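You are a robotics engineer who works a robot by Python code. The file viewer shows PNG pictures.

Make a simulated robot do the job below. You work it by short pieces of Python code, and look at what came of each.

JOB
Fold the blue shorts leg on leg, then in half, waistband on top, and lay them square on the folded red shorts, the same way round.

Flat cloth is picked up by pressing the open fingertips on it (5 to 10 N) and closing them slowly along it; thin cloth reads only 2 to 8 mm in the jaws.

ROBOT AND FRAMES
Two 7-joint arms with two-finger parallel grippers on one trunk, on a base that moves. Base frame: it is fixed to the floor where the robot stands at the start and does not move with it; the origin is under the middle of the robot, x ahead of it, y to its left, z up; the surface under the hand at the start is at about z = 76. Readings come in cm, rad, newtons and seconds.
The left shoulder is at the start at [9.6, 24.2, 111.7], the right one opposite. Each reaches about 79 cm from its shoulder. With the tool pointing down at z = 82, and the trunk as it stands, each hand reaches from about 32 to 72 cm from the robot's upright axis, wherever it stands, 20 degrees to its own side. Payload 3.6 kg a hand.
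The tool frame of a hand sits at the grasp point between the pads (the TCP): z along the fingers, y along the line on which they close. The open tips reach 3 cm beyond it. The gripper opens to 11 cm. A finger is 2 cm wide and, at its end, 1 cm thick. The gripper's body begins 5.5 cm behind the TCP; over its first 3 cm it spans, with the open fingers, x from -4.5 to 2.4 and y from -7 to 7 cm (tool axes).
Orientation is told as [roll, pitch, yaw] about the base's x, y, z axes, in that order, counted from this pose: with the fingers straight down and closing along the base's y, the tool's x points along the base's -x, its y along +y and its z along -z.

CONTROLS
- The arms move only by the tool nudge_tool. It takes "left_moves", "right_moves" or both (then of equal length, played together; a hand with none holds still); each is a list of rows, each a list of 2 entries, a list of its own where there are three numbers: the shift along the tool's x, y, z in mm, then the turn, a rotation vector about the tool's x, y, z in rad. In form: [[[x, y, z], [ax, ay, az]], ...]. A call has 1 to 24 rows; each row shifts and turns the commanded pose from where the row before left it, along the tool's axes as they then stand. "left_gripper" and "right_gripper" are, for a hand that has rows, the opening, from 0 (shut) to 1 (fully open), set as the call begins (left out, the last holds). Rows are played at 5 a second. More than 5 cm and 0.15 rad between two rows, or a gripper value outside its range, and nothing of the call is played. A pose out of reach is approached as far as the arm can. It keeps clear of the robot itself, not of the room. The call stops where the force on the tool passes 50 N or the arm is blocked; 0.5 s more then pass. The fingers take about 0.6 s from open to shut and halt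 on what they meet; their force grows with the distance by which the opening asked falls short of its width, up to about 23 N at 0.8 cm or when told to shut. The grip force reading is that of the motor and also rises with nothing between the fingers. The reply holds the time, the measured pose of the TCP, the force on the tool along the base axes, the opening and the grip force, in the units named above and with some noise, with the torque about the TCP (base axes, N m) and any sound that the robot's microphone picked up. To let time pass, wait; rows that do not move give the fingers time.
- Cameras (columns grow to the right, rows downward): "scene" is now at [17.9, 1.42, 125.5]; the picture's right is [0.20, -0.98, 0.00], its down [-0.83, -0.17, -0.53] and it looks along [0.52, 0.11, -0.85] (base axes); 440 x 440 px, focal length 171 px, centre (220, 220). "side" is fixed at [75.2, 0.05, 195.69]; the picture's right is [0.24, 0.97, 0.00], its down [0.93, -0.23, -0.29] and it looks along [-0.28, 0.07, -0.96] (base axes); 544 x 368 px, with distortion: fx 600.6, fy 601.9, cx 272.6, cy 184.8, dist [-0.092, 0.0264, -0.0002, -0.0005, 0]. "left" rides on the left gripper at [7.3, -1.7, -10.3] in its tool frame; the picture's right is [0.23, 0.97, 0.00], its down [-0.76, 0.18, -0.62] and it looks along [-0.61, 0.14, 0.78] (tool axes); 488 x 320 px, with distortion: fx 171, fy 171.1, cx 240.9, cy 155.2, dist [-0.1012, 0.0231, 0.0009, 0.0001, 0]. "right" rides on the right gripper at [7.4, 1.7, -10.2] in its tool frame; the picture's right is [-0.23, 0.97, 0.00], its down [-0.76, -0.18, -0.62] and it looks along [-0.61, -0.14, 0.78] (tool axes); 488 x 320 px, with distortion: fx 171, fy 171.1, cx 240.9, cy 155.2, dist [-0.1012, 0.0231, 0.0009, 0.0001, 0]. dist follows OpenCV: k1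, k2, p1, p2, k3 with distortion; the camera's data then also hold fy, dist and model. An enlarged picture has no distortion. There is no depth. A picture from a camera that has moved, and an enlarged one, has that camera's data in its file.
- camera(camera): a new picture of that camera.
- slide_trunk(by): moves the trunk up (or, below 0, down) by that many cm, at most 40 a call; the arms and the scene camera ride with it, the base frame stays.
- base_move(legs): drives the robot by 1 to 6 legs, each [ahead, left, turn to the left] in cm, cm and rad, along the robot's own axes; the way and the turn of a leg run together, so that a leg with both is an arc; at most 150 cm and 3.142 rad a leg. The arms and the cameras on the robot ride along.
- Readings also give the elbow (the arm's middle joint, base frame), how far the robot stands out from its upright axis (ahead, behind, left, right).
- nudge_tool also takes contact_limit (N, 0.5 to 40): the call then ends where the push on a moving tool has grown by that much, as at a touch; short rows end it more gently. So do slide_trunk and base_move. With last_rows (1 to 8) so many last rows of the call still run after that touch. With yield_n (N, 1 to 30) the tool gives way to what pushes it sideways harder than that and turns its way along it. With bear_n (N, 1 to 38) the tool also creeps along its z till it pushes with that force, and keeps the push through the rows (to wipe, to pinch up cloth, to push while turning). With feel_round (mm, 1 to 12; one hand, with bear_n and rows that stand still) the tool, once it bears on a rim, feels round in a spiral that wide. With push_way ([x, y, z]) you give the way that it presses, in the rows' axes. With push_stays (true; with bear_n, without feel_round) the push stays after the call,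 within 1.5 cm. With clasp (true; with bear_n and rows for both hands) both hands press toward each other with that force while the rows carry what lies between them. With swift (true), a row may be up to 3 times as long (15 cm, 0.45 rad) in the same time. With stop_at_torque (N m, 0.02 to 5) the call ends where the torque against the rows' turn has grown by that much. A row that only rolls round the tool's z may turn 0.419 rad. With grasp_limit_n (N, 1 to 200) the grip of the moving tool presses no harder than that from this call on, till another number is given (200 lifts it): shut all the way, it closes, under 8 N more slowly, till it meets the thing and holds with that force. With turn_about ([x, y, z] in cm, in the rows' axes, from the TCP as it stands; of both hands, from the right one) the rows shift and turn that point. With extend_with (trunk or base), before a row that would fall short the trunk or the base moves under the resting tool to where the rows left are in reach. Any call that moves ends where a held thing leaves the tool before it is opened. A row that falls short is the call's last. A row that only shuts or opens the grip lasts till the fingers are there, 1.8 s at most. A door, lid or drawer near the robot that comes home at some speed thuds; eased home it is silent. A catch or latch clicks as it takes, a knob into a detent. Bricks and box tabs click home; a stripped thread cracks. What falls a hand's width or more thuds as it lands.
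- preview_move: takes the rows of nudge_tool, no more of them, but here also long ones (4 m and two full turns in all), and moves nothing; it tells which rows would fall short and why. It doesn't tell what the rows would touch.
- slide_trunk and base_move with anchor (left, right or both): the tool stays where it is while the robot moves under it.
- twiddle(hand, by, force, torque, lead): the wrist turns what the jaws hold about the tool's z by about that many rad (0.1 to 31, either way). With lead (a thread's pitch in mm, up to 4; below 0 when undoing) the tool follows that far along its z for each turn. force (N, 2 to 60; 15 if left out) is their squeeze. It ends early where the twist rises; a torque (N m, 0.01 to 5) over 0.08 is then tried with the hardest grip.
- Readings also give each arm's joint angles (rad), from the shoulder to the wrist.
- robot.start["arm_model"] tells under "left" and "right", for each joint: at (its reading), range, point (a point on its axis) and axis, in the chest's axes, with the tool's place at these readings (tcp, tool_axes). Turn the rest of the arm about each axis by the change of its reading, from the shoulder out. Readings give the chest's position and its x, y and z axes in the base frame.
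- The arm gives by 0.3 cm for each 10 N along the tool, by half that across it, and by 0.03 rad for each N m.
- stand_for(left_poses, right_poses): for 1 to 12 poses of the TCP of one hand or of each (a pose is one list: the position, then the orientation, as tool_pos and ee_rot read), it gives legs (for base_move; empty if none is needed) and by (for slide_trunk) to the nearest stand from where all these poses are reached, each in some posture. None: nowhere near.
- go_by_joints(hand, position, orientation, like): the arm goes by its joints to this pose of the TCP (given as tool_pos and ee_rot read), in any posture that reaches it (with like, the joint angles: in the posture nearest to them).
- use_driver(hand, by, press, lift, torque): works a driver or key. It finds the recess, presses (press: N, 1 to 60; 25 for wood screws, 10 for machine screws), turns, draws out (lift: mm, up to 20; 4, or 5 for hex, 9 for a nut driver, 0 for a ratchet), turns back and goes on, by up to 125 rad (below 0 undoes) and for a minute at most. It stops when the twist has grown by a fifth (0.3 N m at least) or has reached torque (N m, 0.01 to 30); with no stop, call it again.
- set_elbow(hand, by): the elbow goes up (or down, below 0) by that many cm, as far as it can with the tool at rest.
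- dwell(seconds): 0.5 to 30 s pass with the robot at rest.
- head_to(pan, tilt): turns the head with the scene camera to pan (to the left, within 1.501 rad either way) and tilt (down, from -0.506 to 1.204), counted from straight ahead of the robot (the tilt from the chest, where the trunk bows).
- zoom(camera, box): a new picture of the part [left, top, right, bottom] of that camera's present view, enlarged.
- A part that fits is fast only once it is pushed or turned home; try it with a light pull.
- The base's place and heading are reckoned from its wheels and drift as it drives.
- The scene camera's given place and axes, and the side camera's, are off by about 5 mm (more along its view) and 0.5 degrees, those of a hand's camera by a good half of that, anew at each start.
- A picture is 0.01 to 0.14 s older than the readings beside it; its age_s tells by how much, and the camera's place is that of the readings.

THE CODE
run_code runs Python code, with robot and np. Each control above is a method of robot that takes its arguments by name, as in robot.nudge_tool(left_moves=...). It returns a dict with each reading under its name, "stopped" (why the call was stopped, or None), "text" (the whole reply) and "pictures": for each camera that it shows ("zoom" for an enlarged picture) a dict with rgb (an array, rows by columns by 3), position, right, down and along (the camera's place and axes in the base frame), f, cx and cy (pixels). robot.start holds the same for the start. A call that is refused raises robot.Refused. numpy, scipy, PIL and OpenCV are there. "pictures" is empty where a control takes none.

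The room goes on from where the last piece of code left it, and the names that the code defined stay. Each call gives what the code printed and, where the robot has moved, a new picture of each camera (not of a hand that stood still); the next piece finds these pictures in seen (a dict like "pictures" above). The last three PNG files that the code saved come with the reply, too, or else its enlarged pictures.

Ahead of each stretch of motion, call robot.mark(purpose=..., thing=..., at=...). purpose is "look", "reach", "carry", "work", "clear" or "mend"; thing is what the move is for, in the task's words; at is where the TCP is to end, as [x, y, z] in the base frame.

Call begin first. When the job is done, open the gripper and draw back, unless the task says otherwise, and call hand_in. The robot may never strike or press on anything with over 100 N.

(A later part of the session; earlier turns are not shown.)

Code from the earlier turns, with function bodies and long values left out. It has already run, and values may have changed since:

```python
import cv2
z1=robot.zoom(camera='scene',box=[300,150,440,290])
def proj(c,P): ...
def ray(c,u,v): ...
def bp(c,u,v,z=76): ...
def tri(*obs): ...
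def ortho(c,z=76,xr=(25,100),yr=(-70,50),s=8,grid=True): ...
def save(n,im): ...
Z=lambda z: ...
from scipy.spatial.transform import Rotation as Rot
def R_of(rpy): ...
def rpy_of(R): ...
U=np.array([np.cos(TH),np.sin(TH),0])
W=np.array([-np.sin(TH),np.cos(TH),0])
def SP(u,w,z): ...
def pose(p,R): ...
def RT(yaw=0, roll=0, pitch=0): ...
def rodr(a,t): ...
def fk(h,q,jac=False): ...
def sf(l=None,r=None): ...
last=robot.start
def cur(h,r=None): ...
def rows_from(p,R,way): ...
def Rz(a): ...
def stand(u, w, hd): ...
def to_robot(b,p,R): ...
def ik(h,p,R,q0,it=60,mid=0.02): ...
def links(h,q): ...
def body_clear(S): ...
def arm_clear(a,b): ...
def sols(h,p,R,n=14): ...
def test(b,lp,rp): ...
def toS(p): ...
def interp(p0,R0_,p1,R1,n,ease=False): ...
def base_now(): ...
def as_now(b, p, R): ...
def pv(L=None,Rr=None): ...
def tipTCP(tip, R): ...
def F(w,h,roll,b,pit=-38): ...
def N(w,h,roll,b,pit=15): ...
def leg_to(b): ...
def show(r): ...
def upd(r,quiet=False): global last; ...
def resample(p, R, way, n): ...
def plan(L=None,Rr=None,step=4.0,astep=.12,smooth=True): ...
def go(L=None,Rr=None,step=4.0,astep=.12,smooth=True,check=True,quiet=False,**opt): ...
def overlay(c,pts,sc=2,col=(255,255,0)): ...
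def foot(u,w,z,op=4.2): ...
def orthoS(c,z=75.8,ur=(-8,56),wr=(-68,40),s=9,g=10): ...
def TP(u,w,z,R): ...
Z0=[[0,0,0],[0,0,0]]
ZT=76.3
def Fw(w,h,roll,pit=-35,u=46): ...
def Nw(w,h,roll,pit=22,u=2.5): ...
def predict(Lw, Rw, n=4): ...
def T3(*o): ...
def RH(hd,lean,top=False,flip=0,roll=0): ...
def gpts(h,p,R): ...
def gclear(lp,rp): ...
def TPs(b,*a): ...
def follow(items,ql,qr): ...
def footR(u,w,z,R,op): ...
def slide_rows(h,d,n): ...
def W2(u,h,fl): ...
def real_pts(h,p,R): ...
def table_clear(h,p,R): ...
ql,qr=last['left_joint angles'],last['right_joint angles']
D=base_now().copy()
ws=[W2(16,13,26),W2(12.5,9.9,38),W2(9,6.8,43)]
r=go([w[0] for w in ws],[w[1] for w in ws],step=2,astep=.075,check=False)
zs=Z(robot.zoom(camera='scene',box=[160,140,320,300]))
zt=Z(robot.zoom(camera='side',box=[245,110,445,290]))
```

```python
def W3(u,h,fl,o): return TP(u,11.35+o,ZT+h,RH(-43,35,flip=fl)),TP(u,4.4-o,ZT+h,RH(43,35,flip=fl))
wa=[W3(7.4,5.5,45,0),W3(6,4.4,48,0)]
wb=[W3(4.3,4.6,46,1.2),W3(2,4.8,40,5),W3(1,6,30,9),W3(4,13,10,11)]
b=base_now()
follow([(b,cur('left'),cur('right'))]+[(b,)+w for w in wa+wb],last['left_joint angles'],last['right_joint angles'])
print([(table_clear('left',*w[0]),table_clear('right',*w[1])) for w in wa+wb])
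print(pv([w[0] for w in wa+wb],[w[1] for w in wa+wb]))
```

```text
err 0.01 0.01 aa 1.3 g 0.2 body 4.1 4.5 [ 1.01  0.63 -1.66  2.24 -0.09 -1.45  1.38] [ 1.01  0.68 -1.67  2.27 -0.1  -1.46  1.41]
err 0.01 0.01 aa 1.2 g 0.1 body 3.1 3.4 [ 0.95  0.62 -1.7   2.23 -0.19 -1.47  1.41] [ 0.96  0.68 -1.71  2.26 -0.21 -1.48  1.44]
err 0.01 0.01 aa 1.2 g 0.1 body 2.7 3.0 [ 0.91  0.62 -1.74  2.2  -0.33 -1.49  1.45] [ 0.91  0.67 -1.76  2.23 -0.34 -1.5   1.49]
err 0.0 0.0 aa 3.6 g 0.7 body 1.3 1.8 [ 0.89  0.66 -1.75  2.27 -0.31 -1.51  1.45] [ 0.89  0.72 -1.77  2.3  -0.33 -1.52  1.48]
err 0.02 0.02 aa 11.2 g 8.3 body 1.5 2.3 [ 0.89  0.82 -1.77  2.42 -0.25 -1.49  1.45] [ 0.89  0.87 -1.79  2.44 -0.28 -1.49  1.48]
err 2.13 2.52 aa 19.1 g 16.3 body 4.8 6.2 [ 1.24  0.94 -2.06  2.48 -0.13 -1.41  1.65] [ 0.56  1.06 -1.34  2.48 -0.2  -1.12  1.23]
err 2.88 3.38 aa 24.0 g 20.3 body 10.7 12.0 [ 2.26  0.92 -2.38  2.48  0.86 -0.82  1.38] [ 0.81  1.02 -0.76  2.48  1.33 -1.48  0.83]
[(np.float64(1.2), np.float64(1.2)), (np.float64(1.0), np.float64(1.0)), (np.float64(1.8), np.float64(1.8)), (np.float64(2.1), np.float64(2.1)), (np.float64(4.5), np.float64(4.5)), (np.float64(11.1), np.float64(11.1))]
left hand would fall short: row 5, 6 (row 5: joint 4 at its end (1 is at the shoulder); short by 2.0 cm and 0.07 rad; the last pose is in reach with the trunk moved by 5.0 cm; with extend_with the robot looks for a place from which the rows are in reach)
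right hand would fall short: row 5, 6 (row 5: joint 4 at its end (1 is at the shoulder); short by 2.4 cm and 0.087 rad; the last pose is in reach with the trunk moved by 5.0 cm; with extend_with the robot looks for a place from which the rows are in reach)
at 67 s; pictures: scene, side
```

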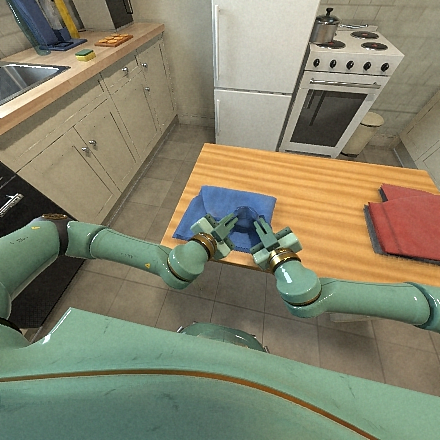

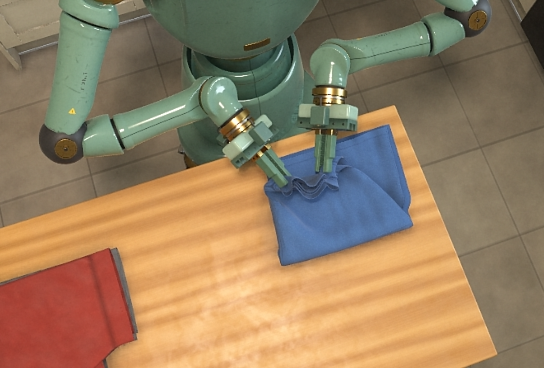

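```python
wb=[W3(4.3,4.6,46,1.2),W3(2.6,4.7,40,5),W3(3.2,5.3,26,9.5),W3(10,11,0,12)]
t=pv([w[0] for w in wa+wb],[w[1] for w in wa+wb]);print(t,[float(table_clear('left',*w[0])) for w in wb])
assert 'every row' in t
robot.mark(purpose='work',thing='blue shorts',at=[float(a) for a in wa[-1][0][0]])
r=go([w[0] for w in wa],[w[1] for w in wa],step=1.3,astep=.05,check=False,contact_limit=8)
if not r['stopped']:
    robot.mark(purpose='clear',thing='blue shorts',at=[float(a) for a in wb[-1][0][0]])
    kw=plan([w[0] for w in wb],[w[1] for w in wb],step=2.2,astep=.1)
    kw={k:[Z0]+v for k,v in kw.items()}
    r=upd(robot.nudge_tool(**kw,left_gripper=3.2/11,right_gripper=3.2/11))
zs=Z(robot.zoom(camera='scene',box=[160,160,300,300]));save('b.png',cv2.resize(zs['rgb'],None,fx=2,fy=2))
zt=Z(robot.zoom(camera='side',box=[245,110,445,290]));save('c.png',cv2.resize(zt['rgb'],None,fx=2,fy=2))
save('a.png',orthoS(robot.camera(camera='side')['pictures']['side'],z=77,wr=(-15,40),ur=(-10,40),s=15,g=5))
```

```text
left hand would fall short: row 5, 6 (row 5: joint 4 at its end (1 is at the shoulder); short by 0.6 cm and 0.035 rad; another posture of the arm reaches the last pose; with extend_with the robot looks for a place from which the rows are in reach)
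right hand would fall short: row 5, 6 (row 5: joint 4 at its end (1 is at the shoulder); short by 1.7 cm and 0.087 rad; another posture of the arm reaches the last pose; with extend_with the robot looks for a place from which the rows are in reach) [1.8, 2.0, 2.9, 9.4]
Traceback (most recent call last):
  File "code51", line 4, in <module>
    assert 'every row' in t
           ^^^^^^^^^^^^^^^^
AssertionError
at 67 s; pictures: scene, side
```

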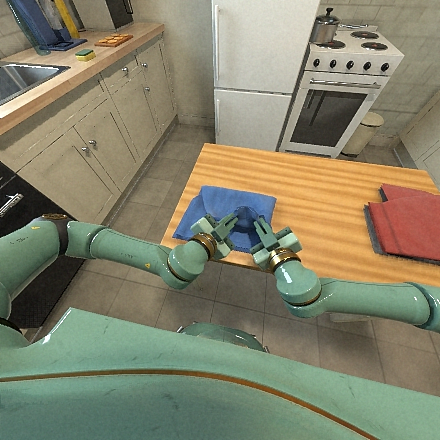

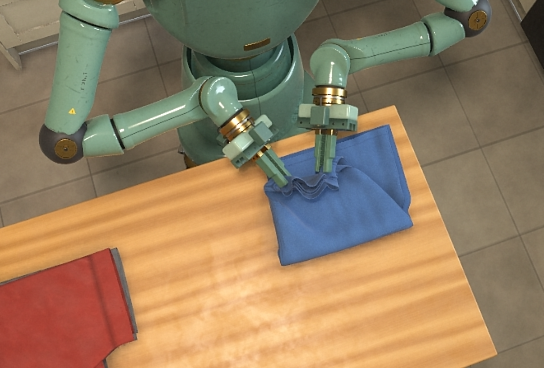

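```python
def W4(u,h,hd,ln,o): return TP(u,11.35+o,ZT+h,RH(-hd,ln)),TP(u,4.4-o,ZT+h,RH(hd,ln))
wb=[W3(4.3,4.6,46,1.2),W3(3.2,4.5,40,5),W4(4.8,4.8,42,58,9.5),W4(12,10,35,20,12)]
t=pv([w[0] for w in wa+wb],[w[1] for w in wa+wb]);print(t,[float(table_clear('left',*w[0])) for w in wb])
assert 'every row' in t
robot.mark(purpose='work',thing='blue shorts',at=[float(a) for a in wa[-1][0][0]])
r=go([w[0] for w in wa],[w[1] for w in wa],step=1.3,astep=.05,check=False,contact_limit=8)
if not r['stopped']:
    robot.mark(purpose='clear',thing='blue shorts',at=[float(a) for a in wb[-1][0][0]])
    kw=plan([w[0] for w in wb],[w[1] for w in wb],step=2.2,astep=.11)
    kw={k:[Z0]+v for k,v in kw.items()}
    r=upd(robot.nudge_tool(**kw,left_gripper=3.2/11,right_gripper=3.2/11))
zs=Z(robot.zoom(camera='scene',box=[160,160,300,300]));save('b.png',cv2.resize(zs['rgb'],None,fx=2,fy=2))
zt=Z(robot.zoom(camera='side',box=[245,110,445,290]));save('c.png',cv2.resize(zt['rgb'],None,fx=2,fy=2))
save('a.png',orthoS(robot.camera(camera='side')['pictures']['side'],z=77,wr=(-15,40),ur=(-10,40),s=15,g=5))
```

```text
every row is in reach [1.8, 1.8, 3.0, 8.7]
t 69.3 stopped None base [-4.08, 11.85, 0.091] chest [4.01, 12.32, 112.27]
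left tcp [37.   19.28 81.42] tip(u,w,z) [ 6.06 11.34 80.69] F [0.5, 2.2, 0.5] w 0.71 13.2 q [0.887, 0.623, -1.735, 2.208, -0.328, -1.489, 1.442]
right tcp [37.65 10.01 81.44] tip(u,w,z) [ 5.98  4.38 80.72] F [0.5, -0.3, 0.2] w 0.69 12.8 q [0.902, 0.66, -1.766, 2.231, -0.333, -1.525, 1.491]
t 73.6 stopped None base [-4.08, 11.85, 0.091] chest [4.03, 12.32, 112.2]
left tcp [43.83 31.28 89.11] tip(u,w,z) [11.99 23.33 86.29] F [0.0, 0.5, -0.3] w 3.21 0.0 q [1.909, 0.817, -1.885, 2.105, 1.635, -1.251, 1.093]
right tcp [46.38 -0.7  89.03] tip(u,w,z) [12.02 -7.54 86.22] F [-0.6, -0.3, 0.1] w 3.19 0.0 q [1.92, 0.873, -1.904, 2.133, 1.625, -1.241, 1.082]
at 74 s; pictures: scene, right, left, side, b.png, c.png, a.png
```

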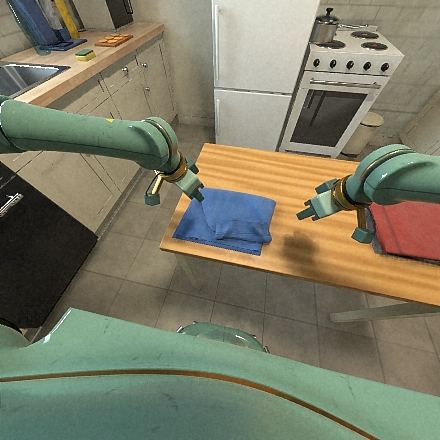

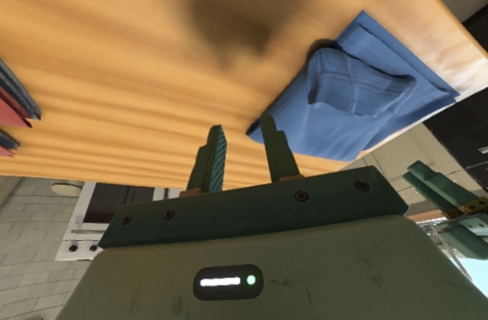

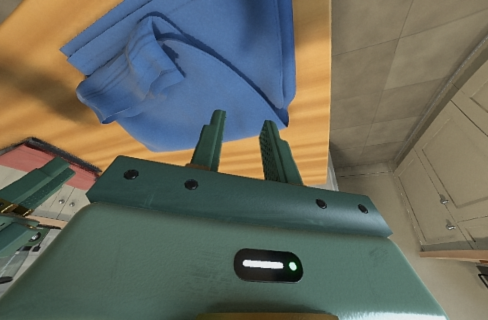

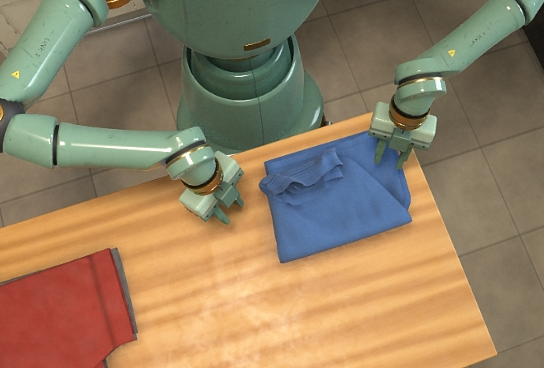

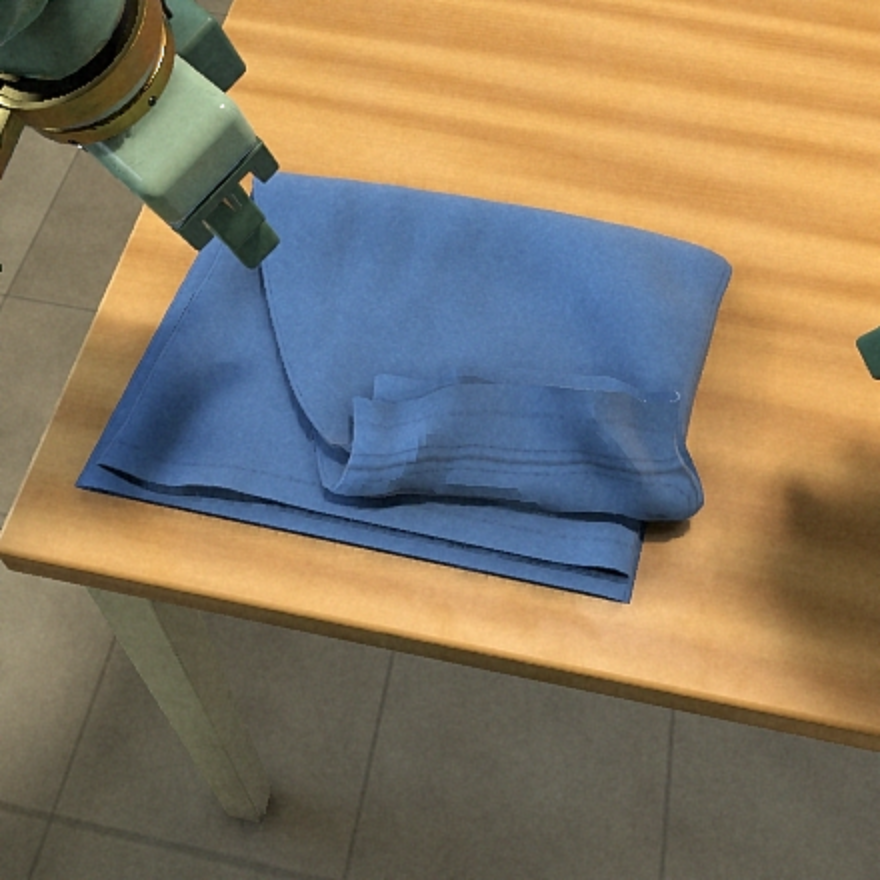

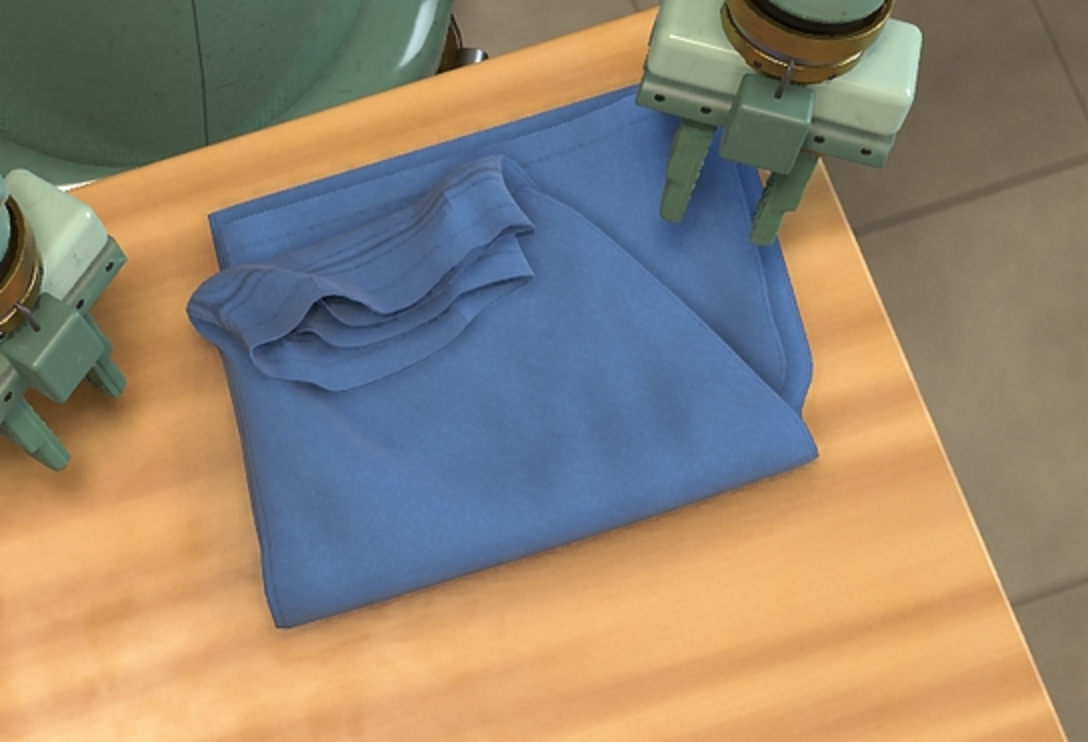

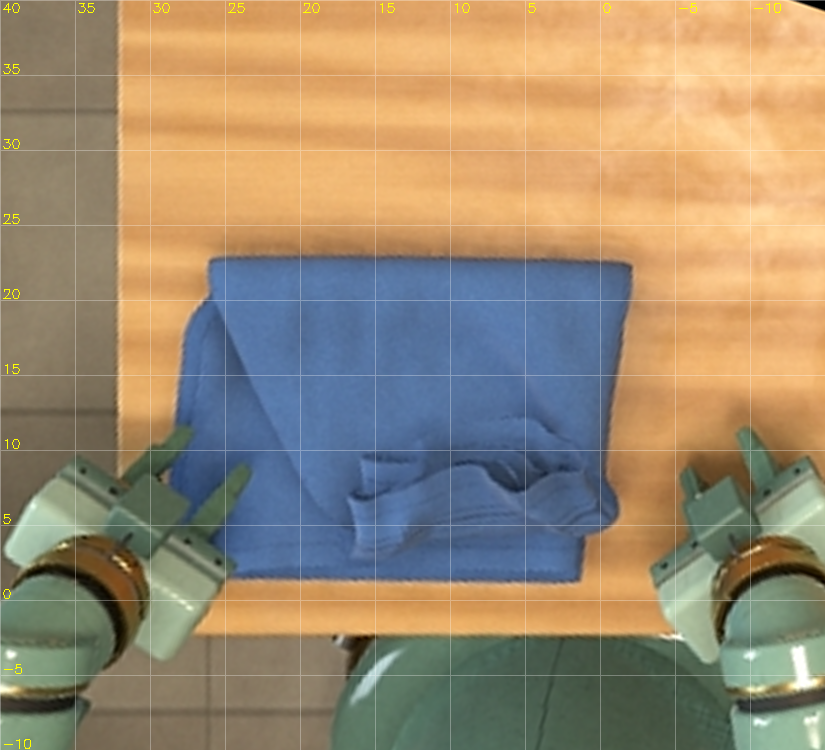

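```python
zl=Z(robot.zoom(camera='left',box=[50,0,310,170]));save('a.png',cv2.resize(zl['rgb'],None,fx=2,fy=2))
zr=Z(robot.zoom(camera='right',box=[235,0,475,170]));save('b.png',cv2.resize(zr['rgb'],None,fx=2,fy=2))
```

```text
at 74 s; pictures: a.png, b.png
```

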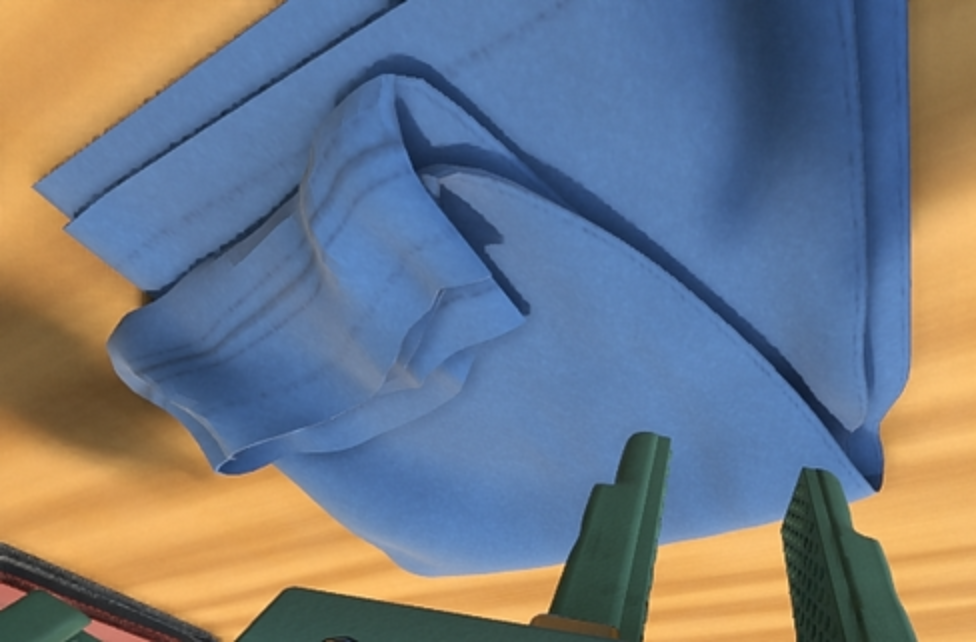

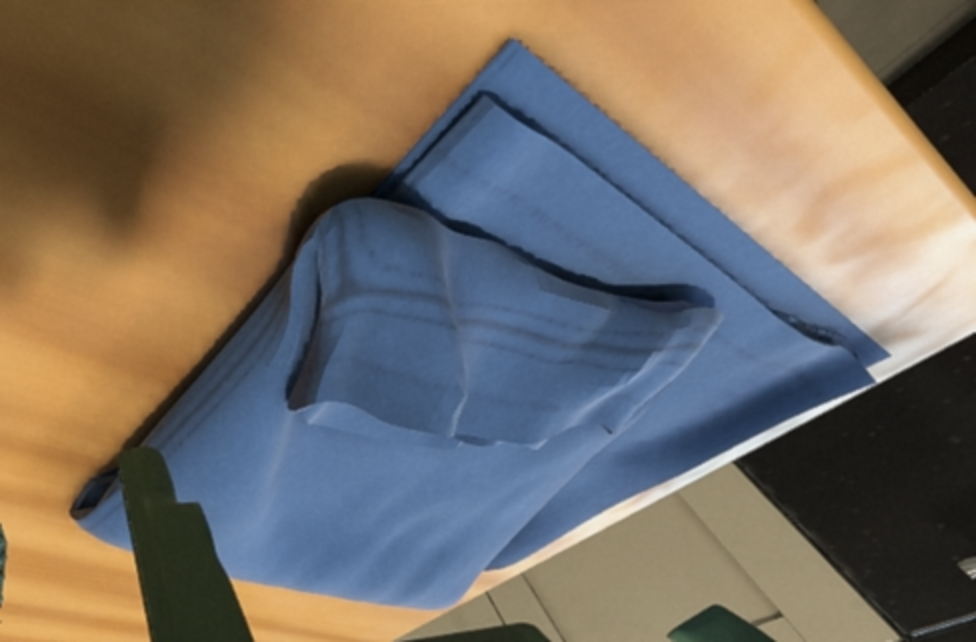

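```python
H=lambda c,u,v:(c,u/2,v/2)
print('hem inner lower',T3(H(zl,33,187),H(zr,513,39),H(zt,208,214)))
print('hem inner upper',T3(H(zl,64,227),H(zr,487,93)))
print('flap outer lower corner',T3(H(zl,526,320),H(zt,533,274)))
print('flap outer upper corner',T3(H(zl,492,278),H(zt,531,228)))
print('flap fold end',T3(H(zl,218,470),H(zr,290,407),H(zt,252,350)))
print('crossfold outer',T3(H(zl,878,490),H(zt,818,457)))
print('crossfold inner',T3(H(zl,420,575),H(zr,75,517),H(zt,279,627)))
print('curl outer',T3(H(zl,388,75),H(zr,720,312),H(zt,500,157)))
```

```text
hem inner lower (array([ 0.97,  1.78, 76.44]), [array([2.6, 6.3]), array([  1.2, -11.5]), array([ 3.9, -0.9])])
hem inner upper (array([ 2.06,  2.24, 77.01]), [array([4.8, 3.9]), array([ 4.7, -5.7])])
flap outer lower corner (array([ 9.71, 15.89, 77.75]), [array([-2.8, -1.3]), array([1.7, 1. ])])
flap outer upper corner (array([ 7.68, 16.43, 78.69]), [array([-3.6, -1.8]), array([1.8, 1.2])])
flap fold end (array([ 9.93,  0.83, 81.19]), [array([1.6, 5.3]), array([ 4.3, -8. ]), array([0.9, 1.4])])
crossfold outer (array([22.82, 26.07, 77.44]), [array([-1.9, -0.4]), array([ 1.9, -0.2])])
crossfold inner (array([22.05, -1.84, 77.9 ]), [array([2.2, 0.2]), array([-4.1,  0.3]), array([ 0.8, -4.6])])
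curl outer (array([ 3.13, 16.74, 77.69]), [array([-1.3,  7.4]), array([ 0.6, -4.8]), array([ 3.5, -1.2])])
at 74 s; pictures: none, as the robot has not moved
```

```python
RK=RH(0,-15);RLc=RT(-90);RRc=RT(90)
Rw=[TP(16,2,85,RH(18,3)),TP(16.5,7.3,81.5,RK),TP(15.5,7.5,78.8,RK),TP(12,7.6,78.55,RK),TP(5,7.7,78.6,RK),TP(0,7.8,78.9,RK),TP(-2.5,7.8,79.6,RK),TP(-1,5,86,RH(15,-12))]
Lw=[TP(17,26,87,RH(-60,10)),TP(20,28,87,RH(-80,3)),TP(20.5,28,87,RLc)]+[TP(20.5,28,87,RLc)]*5
b=base_now();follow([(b,cur('left'),cur('right'))]+[(b,l,r_) for l,r_ in zip(Lw,Rw)],last['left_joint angles'],last['right_joint angles'])
t=pv(Lw,Rw);print(t);assert 'every row' in t
robot.mark(purpose='mend',thing='blue shorts',at=[float(a) for a in Rw[-2][0]])
r=go(Lw[:3],Rw[:3],step=3.2,check=False,right_gripper=8.5/11,left_gripper=6/11,quiet=True)
r=go(None,Rw[3:],step=1.7,check=False)
zs=Z(robot.zoom(camera='scene',box=[160,160,300,300]));save('b.png',cv2.resize(zs['rgb'],None,fx=2,fy=2))
zt=Z(robot.zoom(camera='side',box=[245,110,445,290]));save('c.png',cv2.resize(zt['rgb'],None,fx=2,fy=2))
```

```text
err 0.01 0.01 aa 20.1 g 18.0 body 18.3 18.6 [ 1.91  0.81 -1.88  2.09  1.64 -1.25  1.09] [ 1.92  0.87 -1.9   2.12  1.64 -1.24  1.06]
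err 0.0 0.0 aa 11.8 g 11.2 body 24.2 20.3 [ 1.91  0.7  -1.83  1.69  2.06 -1.42  0.32] [ 1.94  0.33 -1.93  1.56  2.1  -1.46  1.31]
err 0.0 0.0 aa 9.7 g 9.1 body 24.7 16.3 [ 1.88  0.59 -1.81  1.45  2.18 -1.62 -0.09] [ 1.79  0.01 -1.96  0.94  2.55 -1.72  1.39]
err 0.0 0.0 aa 10.3 g 9.7 body 24.2 16.3 [ 1.87  0.55 -1.8   1.4   2.19 -1.69 -0.24] [ 1.75  0.01 -1.98  0.97  2.49 -1.65  1.38]
err 0.0 0.01 aa 10.8 g 9.7 body 24.2 17.4 [ 1.87  0.55 -1.8   1.4   2.19 -1.69 -0.24] [ 1.79  0.07 -2.    1.2   2.43 -1.55  1.48]
err 0.0 0.0 aa 12.2 g 10.4 body 24.2 14.5 [ 1.87  0.55 -1.8   1.4   2.19 -1.69 -0.24] [ 1.85  0.15 -2.04  1.55  2.32 -1.4   1.67]
err 0.0 0.02 aa 14.1 g 11.7 body 24.2 9.4 [ 1.87  0.55 -1.8   1.4   2.19 -1.69 -0.24] [ 1.88  0.16 -2.06  1.76  2.24 -1.3   1.81]
err 0.0 0.01 aa 15.3 g 12.8 body 24.2 6.7 [ 1.87  0.55 -1.8   1.4   2.19 -1.69 -0.24] [ 1.91  0.16 -2.06  1.86  2.21 -1.27  1.89]
err 0.0 0.0 aa 16.5 g 13.7 body 24.2 6.0 [ 1.87  0.55 -1.8   1.4   2.19 -1.69 -0.24] [ 2.05  0.25 -1.98  1.94  2.33 -1.44  1.69]
every row is in reach
t 79.6 stopped None base [-4.08, 11.84, 0.091] chest [4.02, 12.3, 112.24]
left tcp [52.89 36.07 89.98] tip(u,w,z) [20.56 27.98 86.98] F [-0.2, 0.0, -0.2] w 6.03 0.2 q [1.857, 0.572, -1.777, 1.433, 2.166, -1.688, -0.227]
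right tcp [33.8  11.57 88.97] tip(u,w,z) [-1.01  4.92 86.04] F [0.0, 0.5, -0.2] w 8.5 0.0 q [2.04, 0.251, -1.976, 1.958, 2.316, -1.433, 1.71]
at 80 s; pictures: scene, right, left, side, b.png, c.png
```

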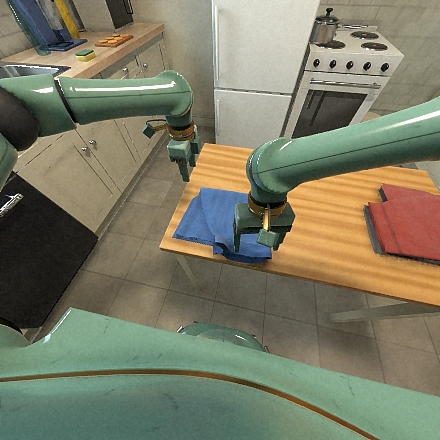

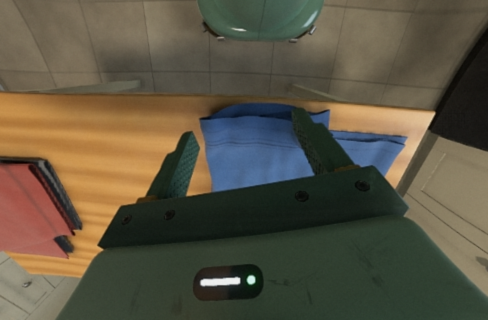

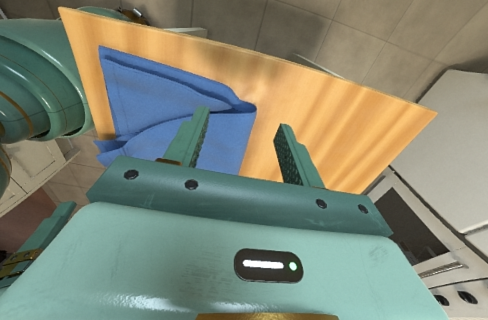

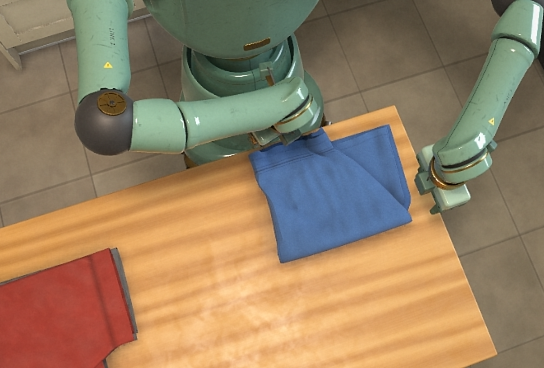

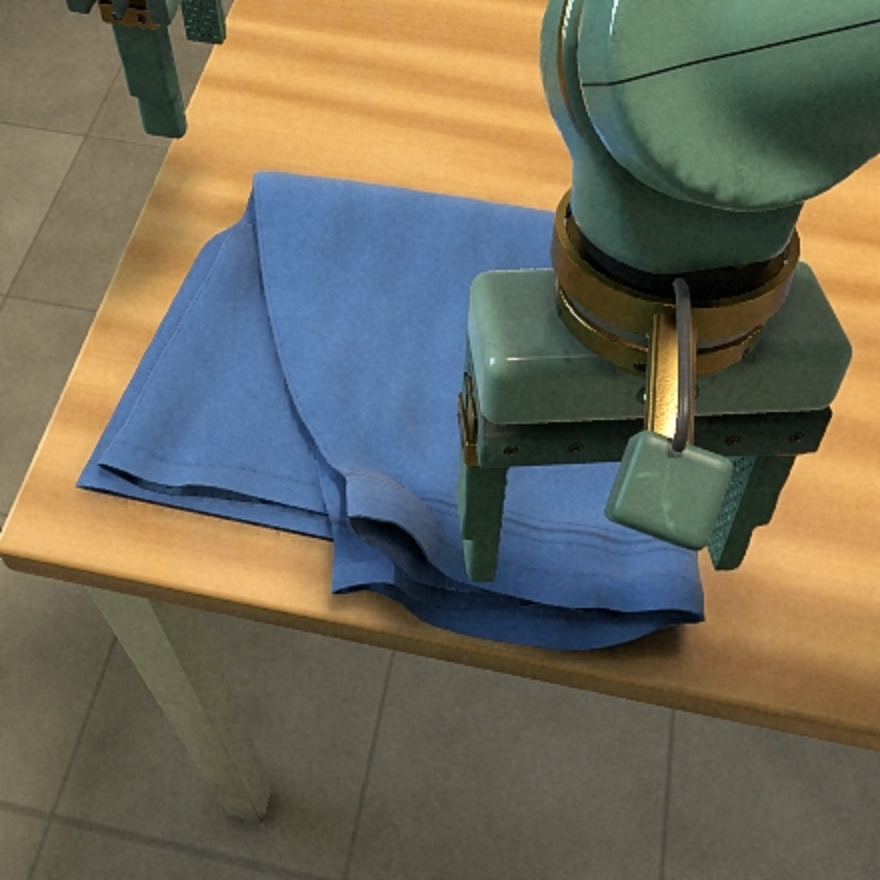

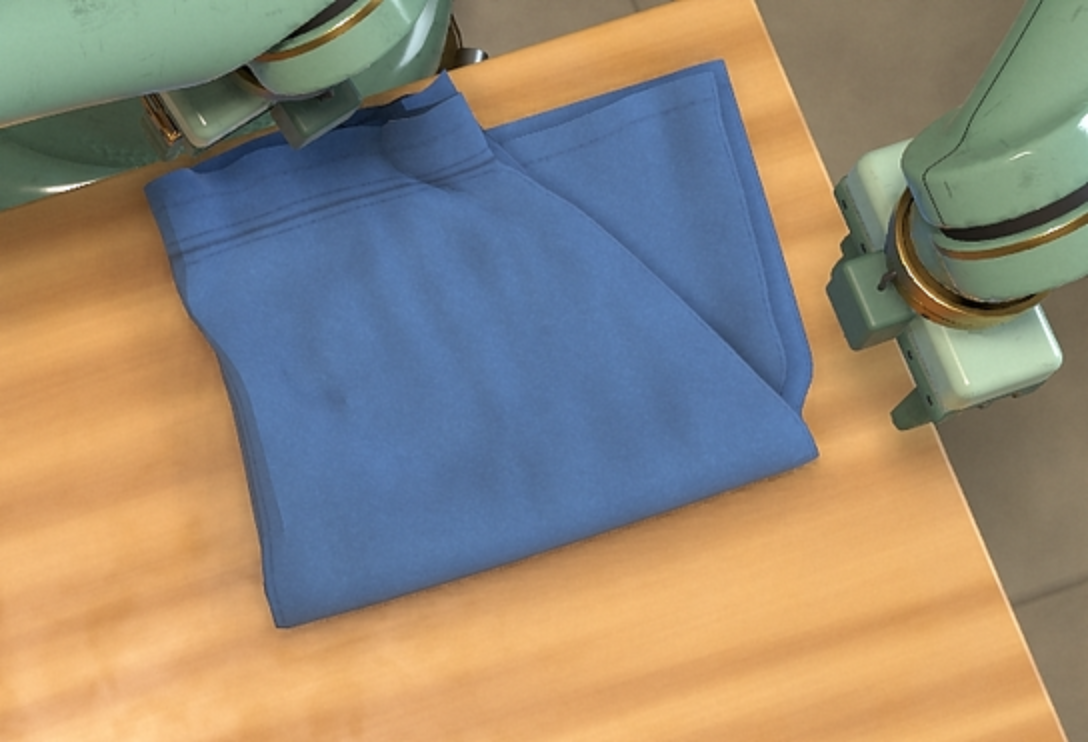

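```python
cs=robot.camera(camera='scene')['pictures']['scene'];cr=robot.camera(camera='right')['pictures']['right']
save('a.png',orthoS(cr,z=77.5,wr=(-10,36),ur=(-8,14),s=20,g=2))
zp=Z(robot.zoom(camera='scene',box=[350,170,440,275]))
zq=Z(robot.zoom(camera='side',box=[0,230,200,368]))
save('b.png',np.hstack([orthoS(Z(z1),z=78.5,wr=(-64,-28),ur=(4,44),s=14,g=5),orthoS(zq,z=78.5,wr=(-64,-28),ur=(4,44),s=14,g=5)]))
zl=Z(robot.zoom(camera='left',box=[80,30,290,180]));save('c.png',cv2.resize(zl['rgb'],None,fx=2,fy=2))
print('waist fold end',T3(H(zt,146,187),H(zs,704,620),(cr,200,118)))
print('waist outer lower',T3(H(zt,446,72),H(zs,332,593),(cr,330,110)))
print('hem outer lower',T3(H(zt,723,60),H(zs,76,487),(cr,406,136)))
```

```text
waist fold end (array([-0.38, -1.07, 78.81]), [array([3.5, 1.4]), array([-0.6, -3.6]), array([-3. , -4.1])])
waist outer lower (array([-2.15, 15.69, 77.93]), [array([ 3.5, -2.2]), array([ 0.6, -5.8]), array([-3.5, -4. ])])
hem outer lower (array([ 1.14, 29.87, 76.31]), [array([ 2. , -2.4]), array([ 1.9, -4.9]), array([-1.7, -3. ])])
at 80 s; pictures: a.png, b.png, c.png
```

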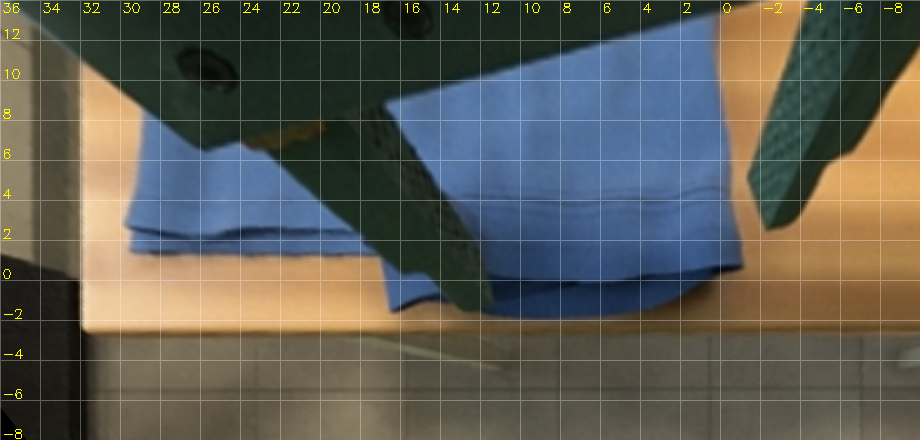

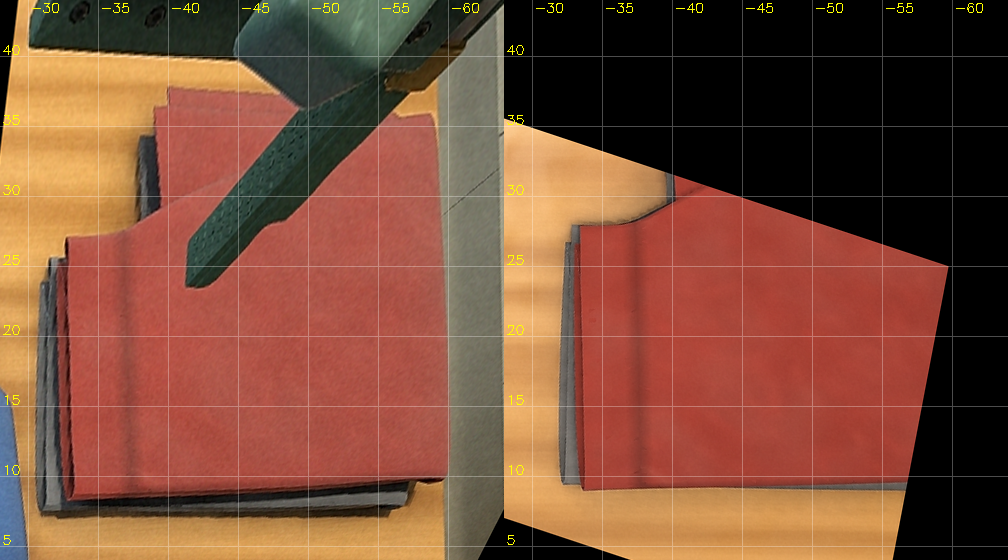

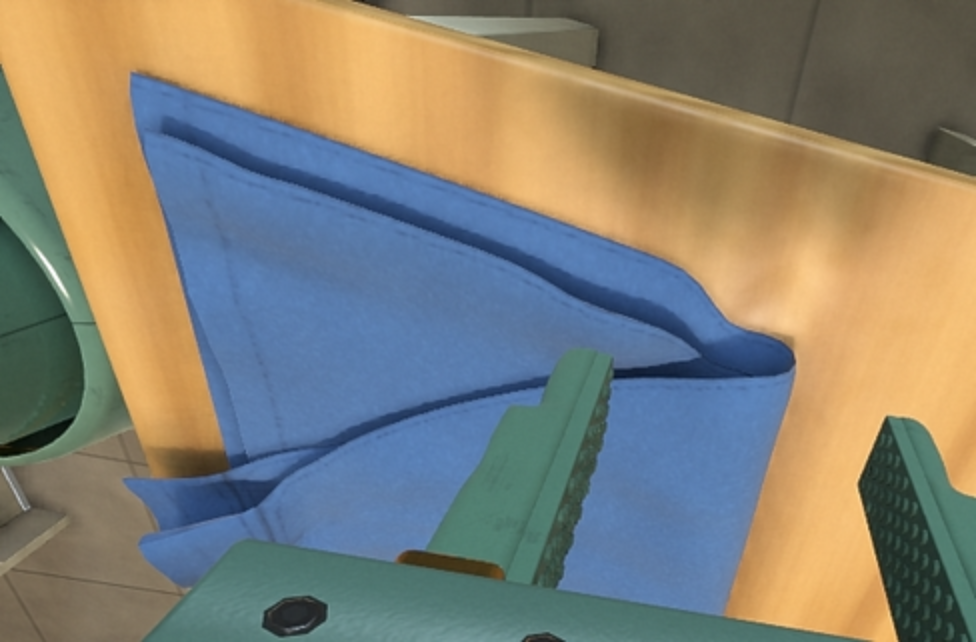

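```python
def CP(uc,wc,z,yaw,tilt=0,sep=19.0):
    # pair of hands about a middle point; yaw 0 = as picked up; tilt = fingers toward the open edge
    Q=Rz(np.radians(yaw));ax=Q@W;T=Rot.from_rotvec(ax*np.radians(tilt)).as_matrix();c=SP(uc,wc,z)
    RL=T@Q@RLc;RR=T@Q@RRc
    return (tipTCP(c+ax*sep/2,RL),RL),(tipTCP(c-ax*sep/2,RR),RR)
b=base_now()
for E in (stand(-26,-36,-15),stand(-26,-32,-20),stand(-27,-38,-10)):
    hdE=np.degrees(E[2]-b[2])
    # the turned pose as it stands before the drive
    def back(pr): return tuple(as_now(E,*x) for x in pr)
    arr=CP(22,-33,99,-88.7)
    print('E',E,'middle before drive',toS((back(arr)[0][0]+back(arr)[1][0])/2))
    it=[(b,cur('left'),cur('right')),(b,)+CP(17.2,12,83,0),(b,)+CP(17.2,12,77.5,0),(b,)+CP(12,12,93,0),(b,)+CP(12,16,99,-35),(E,)+arr,(E,)+CP(22,-42,89,-88.7),(E,)+CP(22,-50.6,80.5,-88.7),(E,)+CP(22,-53,80.5,-88.7)]
    follow(it,last['left_joint angles'],last['right_joint angles'])
    print(pv([as_now(x[0],*x[1]) for x in it[1:]],[as_now(x[0],*x[2]) for x in it[1:]]))
```

```text
E [ 11.5  -31.38  -0.18] middle before drive [  7.25  24.2  102.  ]
err 0.01 0.01 aa 16.7 g 13.8 body 24.3 6.0 [ 1.86  0.56 -1.77  1.41  2.17 -1.69 -0.23] [ 2.04  0.26 -1.98  1.95  2.33 -1.45  1.69]
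err 0.0 0.0 aa 9.0 g 10.0 body 22.3 20.4 [ 1.8   0.45 -1.81  1.51  2.08 -1.6  -0.06] [ 1.71  0.31 -1.67  1.42  2.05 -1.73  0.09]
err 0.02 0.02 aa 9.0 g 10.0 body 22.0 19.9 [ 1.69  0.43 -1.83  1.45  1.96 -1.51 -0.11] [ 1.6   0.29 -1.69  1.36  1.92 -1.64  0.03]
err 0.0 0.0 aa 9.0 g 10.0 body 19.1 17.9 [ 2.05  0.55 -1.8   1.78  2.3  -1.73  0.13] [ 1.94  0.39 -1.66  1.69  2.29 -1.84  0.31]
err 0.0 0.0 aa 9.0 g 10.0 body 22.6 13.2 [ 2.03  0.51 -1.65  1.49  2.45 -2.   -0.55] [ 2.21  0.24 -1.75  1.74  2.49 -1.72  1.02]
err 0.0 0.0 aa 7.5 g 10.0 body 23.7 3.4 [ 1.94  0.62 -1.49  1.58  2.44 -2.16 -1.13] [ 2.4  -0.2  -1.82  1.57  2.64 -1.49  1.73]
err 0.0 0.0 aa 7.8 g 10.0 body 21.5 4.6 [ 1.72  0.36 -1.48  1.4   2.15 -1.98 -1.17] [ 2.24  0.01 -2.01  1.86  2.28 -1.24  1.71]
err 0.0 0.0 aa 7.4 g 10.0 body 16.2 9.0 [ 1.56  0.04 -1.49  0.99  1.92 -1.83 -1.34] [ 2.08  0.2  -2.2   1.96  1.96 -1.11  1.66]
err 0.01 0.0 aa 7.1 g 10.0 body 14.5 10.0 [ 1.56 -0.06 -1.48  0.85  1.91 -1.82 -1.38] [ 2.09  0.27 -2.22  1.99  1.94 -1.11  1.62]
every row is in reach
E [ 11.19 -27.39  -0.27] middle before drive [  7.11  24.35 102.  ]
err 0.01 0.01 aa 16.7 g 13.8 body 24.3 6.0 [ 1.86  0.56 -1.77  1.41  2.17 -1.69 -0.23] [ 2.04  0.26 -1.98  1.95  2.33 -1.45  1.69]
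err 0.0 0.0 aa 9.0 g 10.0 body 22.3 20.4 [ 1.8   0.45 -1.81  1.51  2.08 -1.6  -0.06] [ 1.71  0.31 -1.67  1.42  2.05 -1.73  0.09]
err 0.02 0.02 aa 9.0 g 10.0 body 22.0 19.9 [ 1.69  0.43 -1.83  1.45  1.96 -1.51 -0.11] [ 1.6   0.29 -1.69  1.36  1.92 -1.64  0.03]
err 0.0 0.0 aa 9.0 g 10.0 body 19.1 17.9 [ 2.05  0.55 -1.8   1.78  2.3  -1.73  0.13] [ 1.94  0.39 -1.66  1.69  2.29 -1.84  0.31]
err 0.0 0.0 aa 9.0 g 10.0 body 22.6 13.2 [ 2.03  0.51 -1.65  1.49  2.45 -2.   -0.55] [ 2.21  0.24 -1.75  1.74  2.49 -1.72  1.02]
err 0.0 0.0 aa 8.0 g 10.0 body 23.9 3.4 [ 1.95  0.65 -1.51  1.6   2.45 -2.14 -1.06] [ 2.38 -0.17 -1.81  1.6   2.62 -1.5   1.67]
err 0.0 0.0 aa 8.2 g 10.0 body 21.9 5.7 [ 1.73  0.39 -1.5   1.4   2.15 -1.96 -1.12] [ 2.21  0.03 -1.99  1.85  2.27 -1.29  1.62]
err 0.0 0.0 aa 7.6 g 10.0 body 16.5 10.9 [ 1.57  0.06 -1.5   0.96  1.93 -1.81 -1.3 ] [ 2.04  0.23 -2.16  1.91  1.97 -1.17  1.53]
err 0.02 0.0 aa 7.3 g 10.0 body 14.7 12.1 [ 1.58 -0.05 -1.49  0.8   1.92 -1.8  -1.36] [ 2.04  0.3  -2.17  1.93  1.96 -1.17  1.48]
every row is in reach
E [ 10.66 -33.45  -0.1 ] middle before drive [  9.07  22.33 102.  ]
err 0.01 0.01 aa 16.7 g 13.8 body 24.3 6.0 [ 1.86  0.56 -1.77  1.41  2.17 -1.69 -0.23] [ 2.04  0.26 -1.98  1.95  2.33 -1.45  1.69]
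err 0.0 0.0 aa 9.0 g 10.0 body 22.3 20.4 [ 1.8   0.45 -1.81  1.51  2.08 -1.6  -0.06] [ 1.71  0.31 -1.67  1.42  2.05 -1.73  0.09]
err 0.02 0.02 aa 9.0 g 10.0 body 22.0 19.9 [ 1.69  0.43 -1.83  1.45  1.96 -1.51 -0.11] [ 1.6   0.29 -1.69  1.36  1.92 -1.64  0.03]
err 0.0 0.0 aa 9.0 g 10.0 body 19.1 17.9 [ 2.05  0.55 -1.8   1.78  2.3  -1.73  0.13] [ 1.94  0.39 -1.66  1.69  2.29 -1.84  0.31]
err 0.0 0.0 aa 9.0 g 10.0 body 22.6 13.2 [ 2.03  0.51 -1.65  1.49  2.45 -2.   -0.55] [ 2.21  0.24 -1.75  1.74  2.49 -1.72  1.02]
err 0.0 0.0 aa 6.8 g 10.0 body 23.0 4.7 [ 1.91  0.51 -1.47  1.45  2.43 -2.18 -1.22] [ 2.4  -0.17 -1.85  1.57  2.64 -1.48  1.77]
err 0.0 0.0 aa 7.2 g 10.0 body 20.0 5.3 [ 1.71  0.25 -1.46  1.27  2.13 -2.   -1.27] [ 2.25  0.04 -2.04  1.87  2.28 -1.23  1.76]
err 0.0 0.0 aa 6.1 g 10.0 body 14.1 9.1 [ 1.56 -0.08 -1.47  0.83  1.9  -1.82 -1.47] [ 2.1   0.23 -2.23  1.99  1.94 -1.08  1.72]
err 0.0 0.01 aa 5.4 g 10.0 body 12.1 9.9 [ 1.57 -0.2  -1.46  0.64  1.88 -1.8  -1.54] [ 2.11  0.3  -2.25  2.02  1.92 -1.08  1.69]
every row is in reach
at 80 s; pictures: scene, side
```

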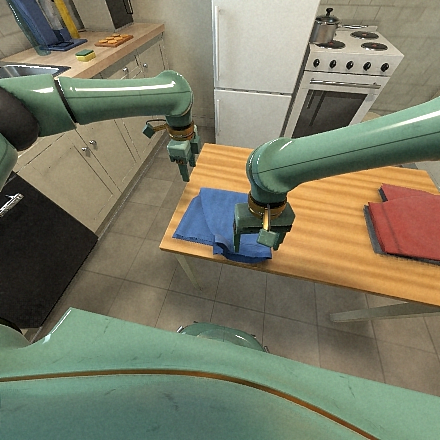

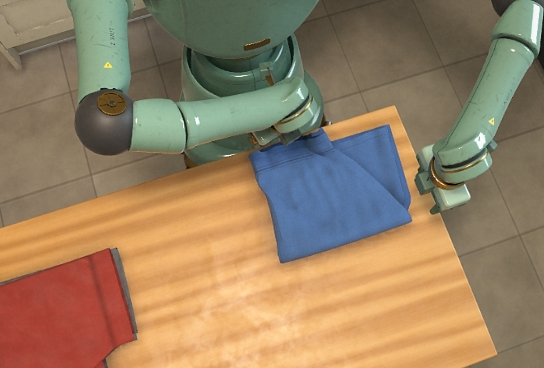

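```python
g=CP(17.2,12,80.3,0)
robot.mark(purpose='reach',thing='blue shorts',at=[float(a) for a in g[1][0]])
r=go([TP(19,25,85.5,RLc),TP(17.4,21.8,82.5,RLc),g[0]],[TP(9,3.5,86,RT(55,0,3)),TP(16.6,2.6,83,RT(88)),g[1]],step=3.2,left_gripper=6/11,right_gripper=6/11,check=False)
zl=Z(robot.zoom(camera='left',box=[130,20,370,180]));zr=Z(robot.zoom(camera='right',box=[130,20,370,180]))
save('a.png',overlay(zl,footR(17.2,21.5,77.4,RLc,6)));save('b.png',overlay(zr,footR(17.2,2.5,77.4,RRc,6)))
```

```text
t 82.5 stopped None base [-4.08, 11.85, 0.091] chest [4.01, 12.31, 112.21]
left tcp [50.   29.34 83.34] tip(u,w,z) [17.12 21.52 80.34] F [-0.2, 0.0, -0.2] w 6.03 0.0 q [1.758, 0.45, -1.838, 1.497, 2.025, -1.545, -0.082]
right tcp [51.51 10.37 83.32] tip(u,w,z) [17.17  2.49 80.32] F [-0.3, 0.7, -0.1] w 6.01 0.0 q [1.669, 0.302, -1.707, 1.417, 1.979, -1.655, 0.075]
at 83 s; pictures: scene, right, left, side, a.png, b.png
```

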